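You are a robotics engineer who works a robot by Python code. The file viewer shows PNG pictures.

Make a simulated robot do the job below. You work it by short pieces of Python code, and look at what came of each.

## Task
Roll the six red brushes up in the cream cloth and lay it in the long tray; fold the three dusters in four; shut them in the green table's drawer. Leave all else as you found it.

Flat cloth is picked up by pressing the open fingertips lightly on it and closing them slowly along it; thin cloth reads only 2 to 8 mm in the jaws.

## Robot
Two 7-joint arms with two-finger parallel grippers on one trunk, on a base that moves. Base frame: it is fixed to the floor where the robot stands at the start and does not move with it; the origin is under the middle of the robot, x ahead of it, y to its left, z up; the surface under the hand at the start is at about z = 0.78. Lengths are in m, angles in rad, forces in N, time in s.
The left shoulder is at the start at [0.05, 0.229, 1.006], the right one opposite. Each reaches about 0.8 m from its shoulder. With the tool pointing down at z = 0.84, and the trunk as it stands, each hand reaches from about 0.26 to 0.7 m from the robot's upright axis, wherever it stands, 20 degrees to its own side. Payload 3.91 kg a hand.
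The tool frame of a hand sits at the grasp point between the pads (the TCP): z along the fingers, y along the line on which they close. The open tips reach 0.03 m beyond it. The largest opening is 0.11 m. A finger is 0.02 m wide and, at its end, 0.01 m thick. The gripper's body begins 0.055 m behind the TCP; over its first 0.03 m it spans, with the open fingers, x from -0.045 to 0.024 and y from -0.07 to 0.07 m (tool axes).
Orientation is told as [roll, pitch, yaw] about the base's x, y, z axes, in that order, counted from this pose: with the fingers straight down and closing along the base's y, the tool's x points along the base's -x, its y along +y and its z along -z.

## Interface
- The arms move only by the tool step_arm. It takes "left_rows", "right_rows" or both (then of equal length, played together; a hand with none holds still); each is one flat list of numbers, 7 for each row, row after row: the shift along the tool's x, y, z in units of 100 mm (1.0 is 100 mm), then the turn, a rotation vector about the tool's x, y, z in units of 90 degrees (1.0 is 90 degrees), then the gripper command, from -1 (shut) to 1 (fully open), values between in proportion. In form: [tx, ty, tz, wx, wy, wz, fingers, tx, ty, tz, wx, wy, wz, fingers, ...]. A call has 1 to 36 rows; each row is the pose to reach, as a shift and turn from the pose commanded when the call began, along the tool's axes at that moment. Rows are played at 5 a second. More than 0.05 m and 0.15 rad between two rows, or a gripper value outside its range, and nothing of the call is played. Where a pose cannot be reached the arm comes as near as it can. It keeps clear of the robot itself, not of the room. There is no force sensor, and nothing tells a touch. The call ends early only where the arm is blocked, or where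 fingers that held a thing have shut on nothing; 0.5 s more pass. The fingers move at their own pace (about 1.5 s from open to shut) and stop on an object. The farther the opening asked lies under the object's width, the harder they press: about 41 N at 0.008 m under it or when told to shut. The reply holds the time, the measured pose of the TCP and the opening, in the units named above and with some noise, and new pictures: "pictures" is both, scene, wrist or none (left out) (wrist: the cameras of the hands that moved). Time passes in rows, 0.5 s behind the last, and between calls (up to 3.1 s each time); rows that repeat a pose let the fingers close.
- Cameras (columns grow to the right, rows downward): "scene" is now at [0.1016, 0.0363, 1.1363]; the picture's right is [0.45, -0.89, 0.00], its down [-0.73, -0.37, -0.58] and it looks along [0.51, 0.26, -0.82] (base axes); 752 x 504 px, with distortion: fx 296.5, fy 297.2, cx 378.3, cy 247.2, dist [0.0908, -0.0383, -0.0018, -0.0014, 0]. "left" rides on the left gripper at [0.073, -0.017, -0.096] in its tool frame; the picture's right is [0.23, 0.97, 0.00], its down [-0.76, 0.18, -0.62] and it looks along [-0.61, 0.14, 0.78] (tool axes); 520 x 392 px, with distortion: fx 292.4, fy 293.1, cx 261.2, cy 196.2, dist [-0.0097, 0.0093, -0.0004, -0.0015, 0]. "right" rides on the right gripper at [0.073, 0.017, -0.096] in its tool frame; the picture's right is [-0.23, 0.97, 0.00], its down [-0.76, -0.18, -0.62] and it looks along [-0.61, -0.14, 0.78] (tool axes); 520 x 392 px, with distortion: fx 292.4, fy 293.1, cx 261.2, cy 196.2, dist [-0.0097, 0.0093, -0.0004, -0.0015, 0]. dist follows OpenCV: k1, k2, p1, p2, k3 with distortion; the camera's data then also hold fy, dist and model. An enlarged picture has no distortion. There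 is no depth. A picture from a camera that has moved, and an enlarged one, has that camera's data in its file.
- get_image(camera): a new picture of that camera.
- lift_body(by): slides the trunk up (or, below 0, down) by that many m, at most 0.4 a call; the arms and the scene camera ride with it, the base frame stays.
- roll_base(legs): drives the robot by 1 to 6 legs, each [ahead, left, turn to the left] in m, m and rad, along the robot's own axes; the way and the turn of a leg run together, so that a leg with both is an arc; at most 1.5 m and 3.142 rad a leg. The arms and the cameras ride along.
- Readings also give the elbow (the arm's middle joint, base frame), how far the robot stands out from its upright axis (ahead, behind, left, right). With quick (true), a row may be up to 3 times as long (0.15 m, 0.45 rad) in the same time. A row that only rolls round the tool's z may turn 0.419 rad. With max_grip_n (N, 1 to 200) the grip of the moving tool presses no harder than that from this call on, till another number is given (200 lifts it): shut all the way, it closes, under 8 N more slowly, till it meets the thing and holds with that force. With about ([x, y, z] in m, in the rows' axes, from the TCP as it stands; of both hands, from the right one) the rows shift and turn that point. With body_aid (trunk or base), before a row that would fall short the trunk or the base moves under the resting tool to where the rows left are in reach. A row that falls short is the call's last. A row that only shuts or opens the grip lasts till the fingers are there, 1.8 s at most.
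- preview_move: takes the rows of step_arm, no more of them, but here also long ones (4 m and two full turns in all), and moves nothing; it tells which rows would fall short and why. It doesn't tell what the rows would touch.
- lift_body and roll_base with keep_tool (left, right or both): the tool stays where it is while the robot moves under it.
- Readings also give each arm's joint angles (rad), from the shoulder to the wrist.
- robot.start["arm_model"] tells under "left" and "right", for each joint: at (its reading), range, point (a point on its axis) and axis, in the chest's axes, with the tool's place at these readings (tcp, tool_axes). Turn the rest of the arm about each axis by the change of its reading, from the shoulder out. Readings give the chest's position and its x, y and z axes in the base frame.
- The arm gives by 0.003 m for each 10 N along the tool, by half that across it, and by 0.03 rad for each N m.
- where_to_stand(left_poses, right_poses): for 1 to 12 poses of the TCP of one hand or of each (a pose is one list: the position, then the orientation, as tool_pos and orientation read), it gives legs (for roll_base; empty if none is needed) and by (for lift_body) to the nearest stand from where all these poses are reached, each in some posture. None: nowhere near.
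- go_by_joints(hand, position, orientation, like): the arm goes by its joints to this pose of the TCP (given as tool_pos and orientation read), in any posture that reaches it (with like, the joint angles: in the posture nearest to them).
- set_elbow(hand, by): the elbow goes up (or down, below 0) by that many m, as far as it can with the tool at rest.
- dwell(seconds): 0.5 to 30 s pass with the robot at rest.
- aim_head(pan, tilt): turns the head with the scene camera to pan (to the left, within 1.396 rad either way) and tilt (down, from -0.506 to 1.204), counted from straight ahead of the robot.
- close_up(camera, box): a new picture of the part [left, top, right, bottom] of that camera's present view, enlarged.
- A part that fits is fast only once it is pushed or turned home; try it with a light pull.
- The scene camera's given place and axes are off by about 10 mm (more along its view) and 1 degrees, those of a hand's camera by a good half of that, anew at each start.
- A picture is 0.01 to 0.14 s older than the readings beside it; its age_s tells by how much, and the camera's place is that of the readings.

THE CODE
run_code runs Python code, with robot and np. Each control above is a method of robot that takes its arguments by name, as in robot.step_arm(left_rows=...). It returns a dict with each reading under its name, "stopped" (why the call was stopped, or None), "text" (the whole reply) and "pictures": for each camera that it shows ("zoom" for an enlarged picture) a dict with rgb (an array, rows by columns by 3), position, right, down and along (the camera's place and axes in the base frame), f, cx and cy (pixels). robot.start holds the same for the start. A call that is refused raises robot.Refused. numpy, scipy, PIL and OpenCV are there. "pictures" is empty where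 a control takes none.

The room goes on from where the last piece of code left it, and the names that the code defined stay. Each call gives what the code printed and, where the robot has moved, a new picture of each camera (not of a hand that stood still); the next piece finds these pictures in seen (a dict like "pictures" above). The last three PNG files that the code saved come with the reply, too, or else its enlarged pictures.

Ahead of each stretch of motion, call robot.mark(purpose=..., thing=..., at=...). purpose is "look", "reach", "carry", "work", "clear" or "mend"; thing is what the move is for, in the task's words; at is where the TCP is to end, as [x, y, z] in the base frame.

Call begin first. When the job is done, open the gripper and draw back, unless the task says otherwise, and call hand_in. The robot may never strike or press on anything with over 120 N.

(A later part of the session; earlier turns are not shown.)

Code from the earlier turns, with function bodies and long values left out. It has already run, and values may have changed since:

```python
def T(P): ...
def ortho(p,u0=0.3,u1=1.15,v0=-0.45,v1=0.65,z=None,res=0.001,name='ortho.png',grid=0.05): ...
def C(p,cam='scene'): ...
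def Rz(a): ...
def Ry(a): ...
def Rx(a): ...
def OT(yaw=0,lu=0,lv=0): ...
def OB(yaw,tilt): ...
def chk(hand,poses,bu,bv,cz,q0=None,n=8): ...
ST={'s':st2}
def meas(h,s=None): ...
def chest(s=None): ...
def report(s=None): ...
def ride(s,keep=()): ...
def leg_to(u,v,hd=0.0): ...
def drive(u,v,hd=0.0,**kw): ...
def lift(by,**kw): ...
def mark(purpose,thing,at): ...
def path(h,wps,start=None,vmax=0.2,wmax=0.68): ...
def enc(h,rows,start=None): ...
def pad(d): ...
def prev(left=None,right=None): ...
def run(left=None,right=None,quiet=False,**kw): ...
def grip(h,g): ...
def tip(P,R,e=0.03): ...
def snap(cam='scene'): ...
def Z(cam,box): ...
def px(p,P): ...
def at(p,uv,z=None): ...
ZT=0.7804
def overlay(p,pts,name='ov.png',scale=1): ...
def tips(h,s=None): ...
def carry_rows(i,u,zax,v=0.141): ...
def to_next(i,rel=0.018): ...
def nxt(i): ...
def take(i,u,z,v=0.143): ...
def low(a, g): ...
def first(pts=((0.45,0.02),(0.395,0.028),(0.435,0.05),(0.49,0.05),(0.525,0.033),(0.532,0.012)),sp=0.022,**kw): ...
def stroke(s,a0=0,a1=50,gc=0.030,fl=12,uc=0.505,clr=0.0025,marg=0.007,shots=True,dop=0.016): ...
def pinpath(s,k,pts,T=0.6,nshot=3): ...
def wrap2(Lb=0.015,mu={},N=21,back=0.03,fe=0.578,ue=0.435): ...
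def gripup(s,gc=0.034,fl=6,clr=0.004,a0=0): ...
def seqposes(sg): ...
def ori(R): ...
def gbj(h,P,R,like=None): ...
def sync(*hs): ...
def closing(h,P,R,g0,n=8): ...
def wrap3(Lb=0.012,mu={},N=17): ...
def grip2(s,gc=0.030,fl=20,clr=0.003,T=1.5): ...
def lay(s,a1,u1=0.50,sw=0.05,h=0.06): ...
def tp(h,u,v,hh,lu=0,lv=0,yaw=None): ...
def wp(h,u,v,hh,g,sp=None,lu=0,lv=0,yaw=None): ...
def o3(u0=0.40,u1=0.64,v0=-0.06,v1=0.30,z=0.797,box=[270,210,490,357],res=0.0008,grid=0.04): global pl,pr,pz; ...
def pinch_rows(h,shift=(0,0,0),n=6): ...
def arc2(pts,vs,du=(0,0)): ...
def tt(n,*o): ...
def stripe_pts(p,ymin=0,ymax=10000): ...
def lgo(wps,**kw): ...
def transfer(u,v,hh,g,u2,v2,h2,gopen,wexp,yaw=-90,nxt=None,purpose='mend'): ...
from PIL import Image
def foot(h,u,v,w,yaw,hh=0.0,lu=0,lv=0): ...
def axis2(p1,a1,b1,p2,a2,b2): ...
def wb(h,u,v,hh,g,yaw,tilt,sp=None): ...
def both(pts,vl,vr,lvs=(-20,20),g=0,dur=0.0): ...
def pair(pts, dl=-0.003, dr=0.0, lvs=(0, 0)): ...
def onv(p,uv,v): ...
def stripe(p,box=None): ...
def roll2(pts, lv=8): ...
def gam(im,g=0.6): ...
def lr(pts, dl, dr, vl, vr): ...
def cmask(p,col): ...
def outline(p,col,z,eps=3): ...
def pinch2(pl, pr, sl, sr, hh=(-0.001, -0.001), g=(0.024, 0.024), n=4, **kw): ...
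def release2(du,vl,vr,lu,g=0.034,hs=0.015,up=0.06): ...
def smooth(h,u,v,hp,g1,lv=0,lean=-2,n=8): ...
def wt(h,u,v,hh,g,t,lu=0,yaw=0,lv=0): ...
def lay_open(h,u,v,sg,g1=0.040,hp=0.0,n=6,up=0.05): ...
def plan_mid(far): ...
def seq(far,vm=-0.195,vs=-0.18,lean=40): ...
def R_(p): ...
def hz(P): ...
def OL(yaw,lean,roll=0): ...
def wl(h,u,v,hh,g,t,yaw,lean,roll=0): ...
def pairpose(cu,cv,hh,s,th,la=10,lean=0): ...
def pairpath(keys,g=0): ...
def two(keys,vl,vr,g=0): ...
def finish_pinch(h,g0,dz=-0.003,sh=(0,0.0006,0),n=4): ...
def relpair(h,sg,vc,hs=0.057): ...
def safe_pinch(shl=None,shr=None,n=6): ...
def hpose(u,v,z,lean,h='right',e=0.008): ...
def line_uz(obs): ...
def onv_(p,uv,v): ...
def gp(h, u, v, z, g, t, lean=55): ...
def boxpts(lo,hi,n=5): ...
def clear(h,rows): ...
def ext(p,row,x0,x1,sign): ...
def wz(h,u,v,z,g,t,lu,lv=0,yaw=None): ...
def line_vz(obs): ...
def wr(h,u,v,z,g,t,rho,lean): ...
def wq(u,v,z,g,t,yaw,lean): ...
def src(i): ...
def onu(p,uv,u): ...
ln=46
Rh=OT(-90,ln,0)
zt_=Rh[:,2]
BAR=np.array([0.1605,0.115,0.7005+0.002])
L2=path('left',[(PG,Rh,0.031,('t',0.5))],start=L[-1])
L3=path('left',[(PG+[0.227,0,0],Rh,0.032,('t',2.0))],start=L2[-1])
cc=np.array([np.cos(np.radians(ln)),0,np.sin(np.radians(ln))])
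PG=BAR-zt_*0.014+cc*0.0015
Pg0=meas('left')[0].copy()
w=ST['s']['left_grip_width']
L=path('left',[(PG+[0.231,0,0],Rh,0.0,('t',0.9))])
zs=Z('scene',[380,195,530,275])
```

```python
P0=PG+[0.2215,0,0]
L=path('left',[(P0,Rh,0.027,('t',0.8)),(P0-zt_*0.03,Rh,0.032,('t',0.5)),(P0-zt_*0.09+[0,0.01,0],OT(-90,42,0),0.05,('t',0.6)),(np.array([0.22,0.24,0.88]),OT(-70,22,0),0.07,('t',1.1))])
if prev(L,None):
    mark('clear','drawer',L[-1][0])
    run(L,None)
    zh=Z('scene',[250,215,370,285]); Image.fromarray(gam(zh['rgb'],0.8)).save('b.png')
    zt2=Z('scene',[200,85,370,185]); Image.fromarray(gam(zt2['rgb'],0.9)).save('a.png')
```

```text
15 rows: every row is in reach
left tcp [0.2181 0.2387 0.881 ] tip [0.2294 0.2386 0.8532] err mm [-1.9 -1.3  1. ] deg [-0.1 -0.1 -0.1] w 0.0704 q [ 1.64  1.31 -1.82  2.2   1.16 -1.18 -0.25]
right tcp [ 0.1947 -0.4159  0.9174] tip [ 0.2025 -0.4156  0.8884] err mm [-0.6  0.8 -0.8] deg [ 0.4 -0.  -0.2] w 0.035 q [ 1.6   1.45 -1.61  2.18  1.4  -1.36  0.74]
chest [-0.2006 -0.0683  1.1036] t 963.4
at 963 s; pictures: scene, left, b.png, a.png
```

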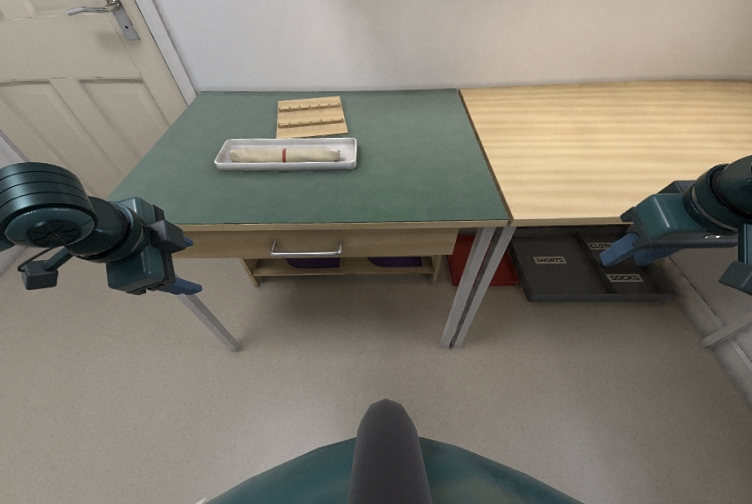

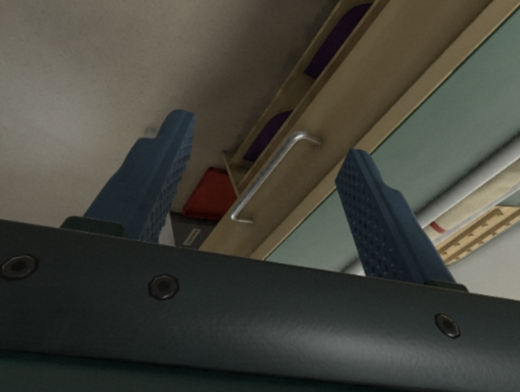

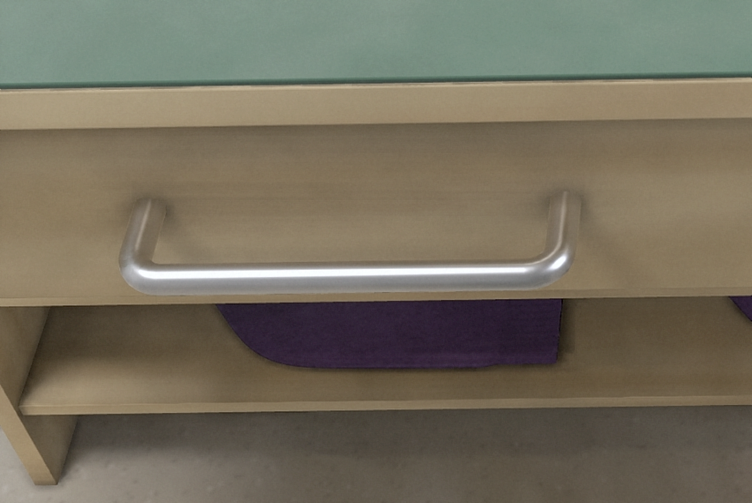

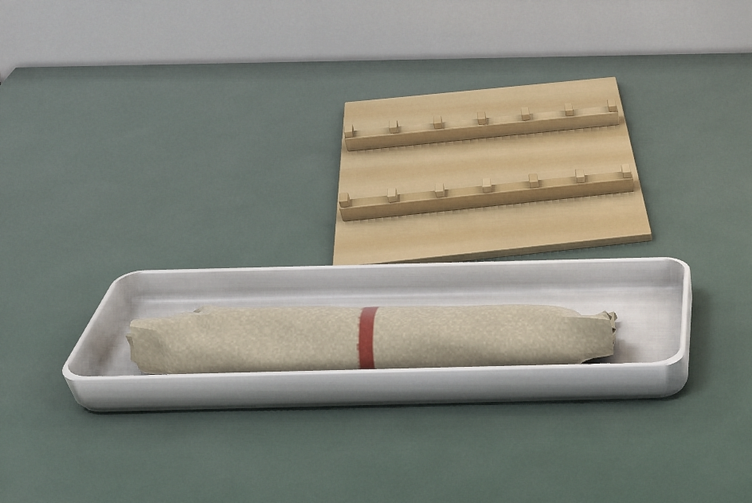

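```python
print('bar',at(zh,(350,277),0.7005).round(4))
s1=snap('scene'); s00=C(robot.start['pictures']['scene'],'scene')
a=ortho(s00,0.38,1.12,-0.40,0.62,z=ZT+0.005,res=0.0015,name=None); b=ortho(s1,0.38,1.12,-0.40,0.62,z=ZT+0.005,res=0.0015,name=None)
Image.fromarray(np.hstack([a,b])).save('a.png')
Image.fromarray(np.hstack([s00['rgb'],s1['rgb']]).astype(np.uint8)).save('b.png')
Image.fromarray(gam(Z('scene',[300,135,365,175])['rgb'],0.9)).save('c.png')
```

```text
bar [0.3832 0.1107 0.7005]
at 963 s; pictures: a.png, b.png, c.png
```

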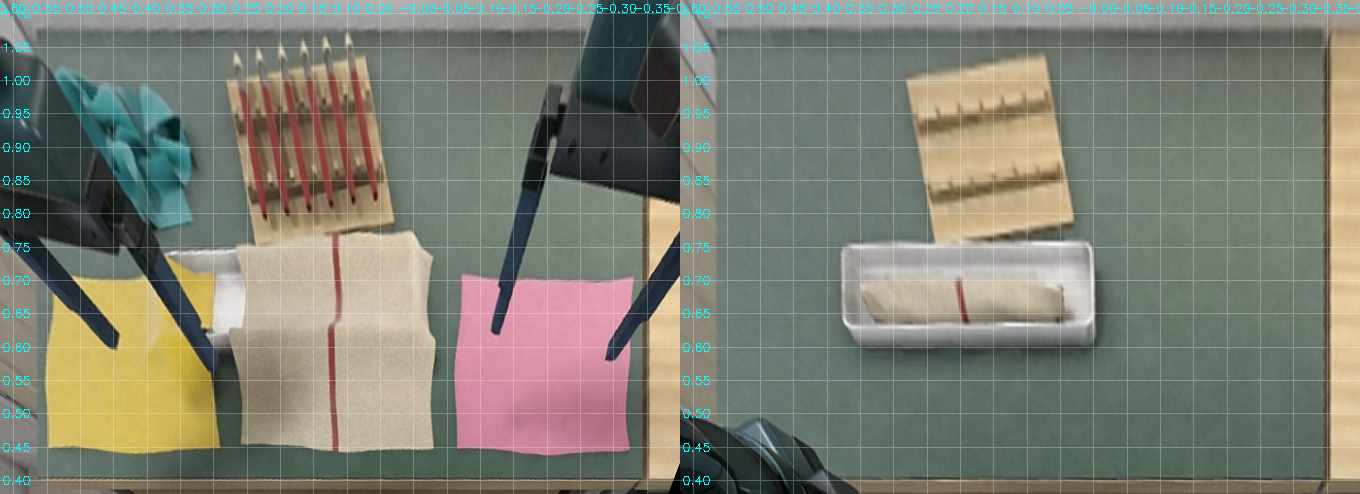

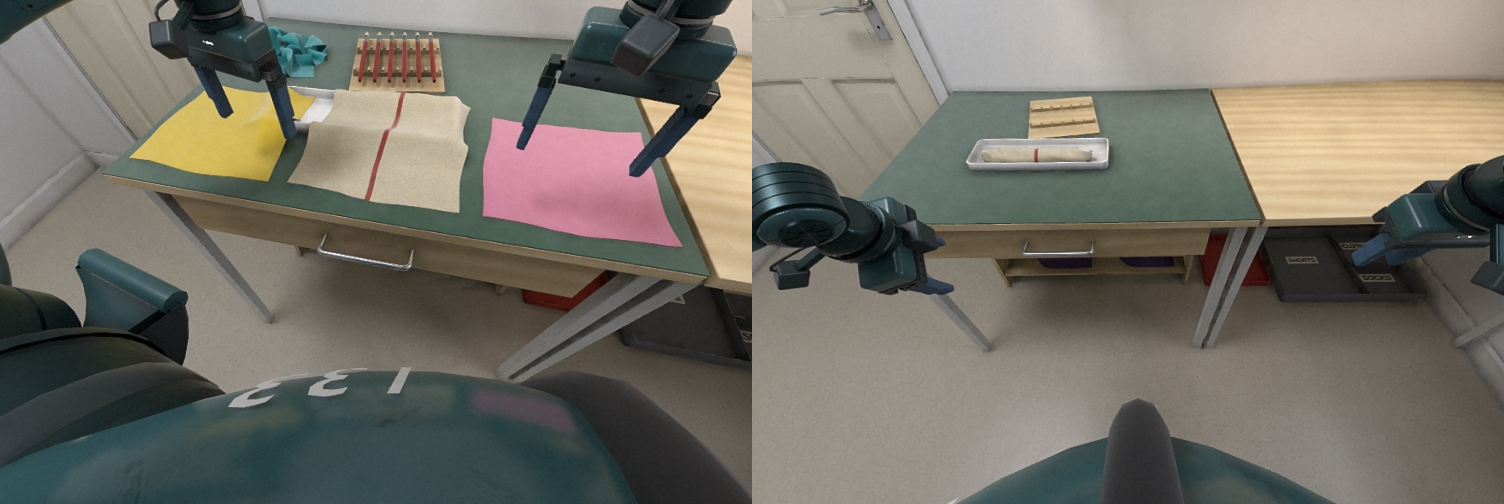

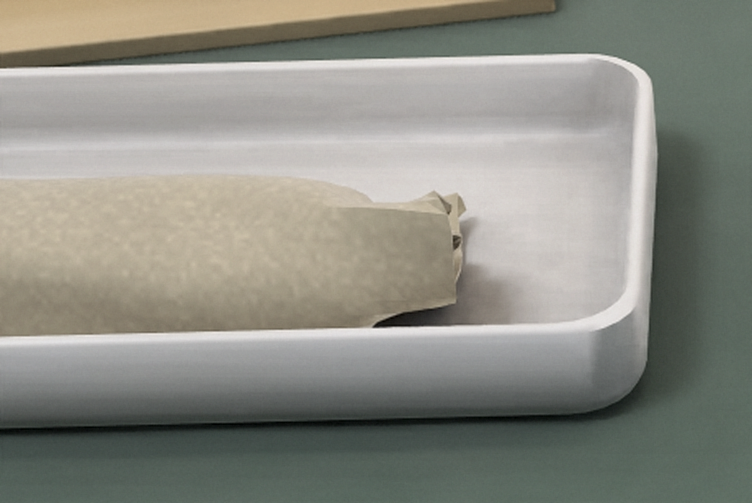

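Request:
hand_in()

```text
Handed in.
```

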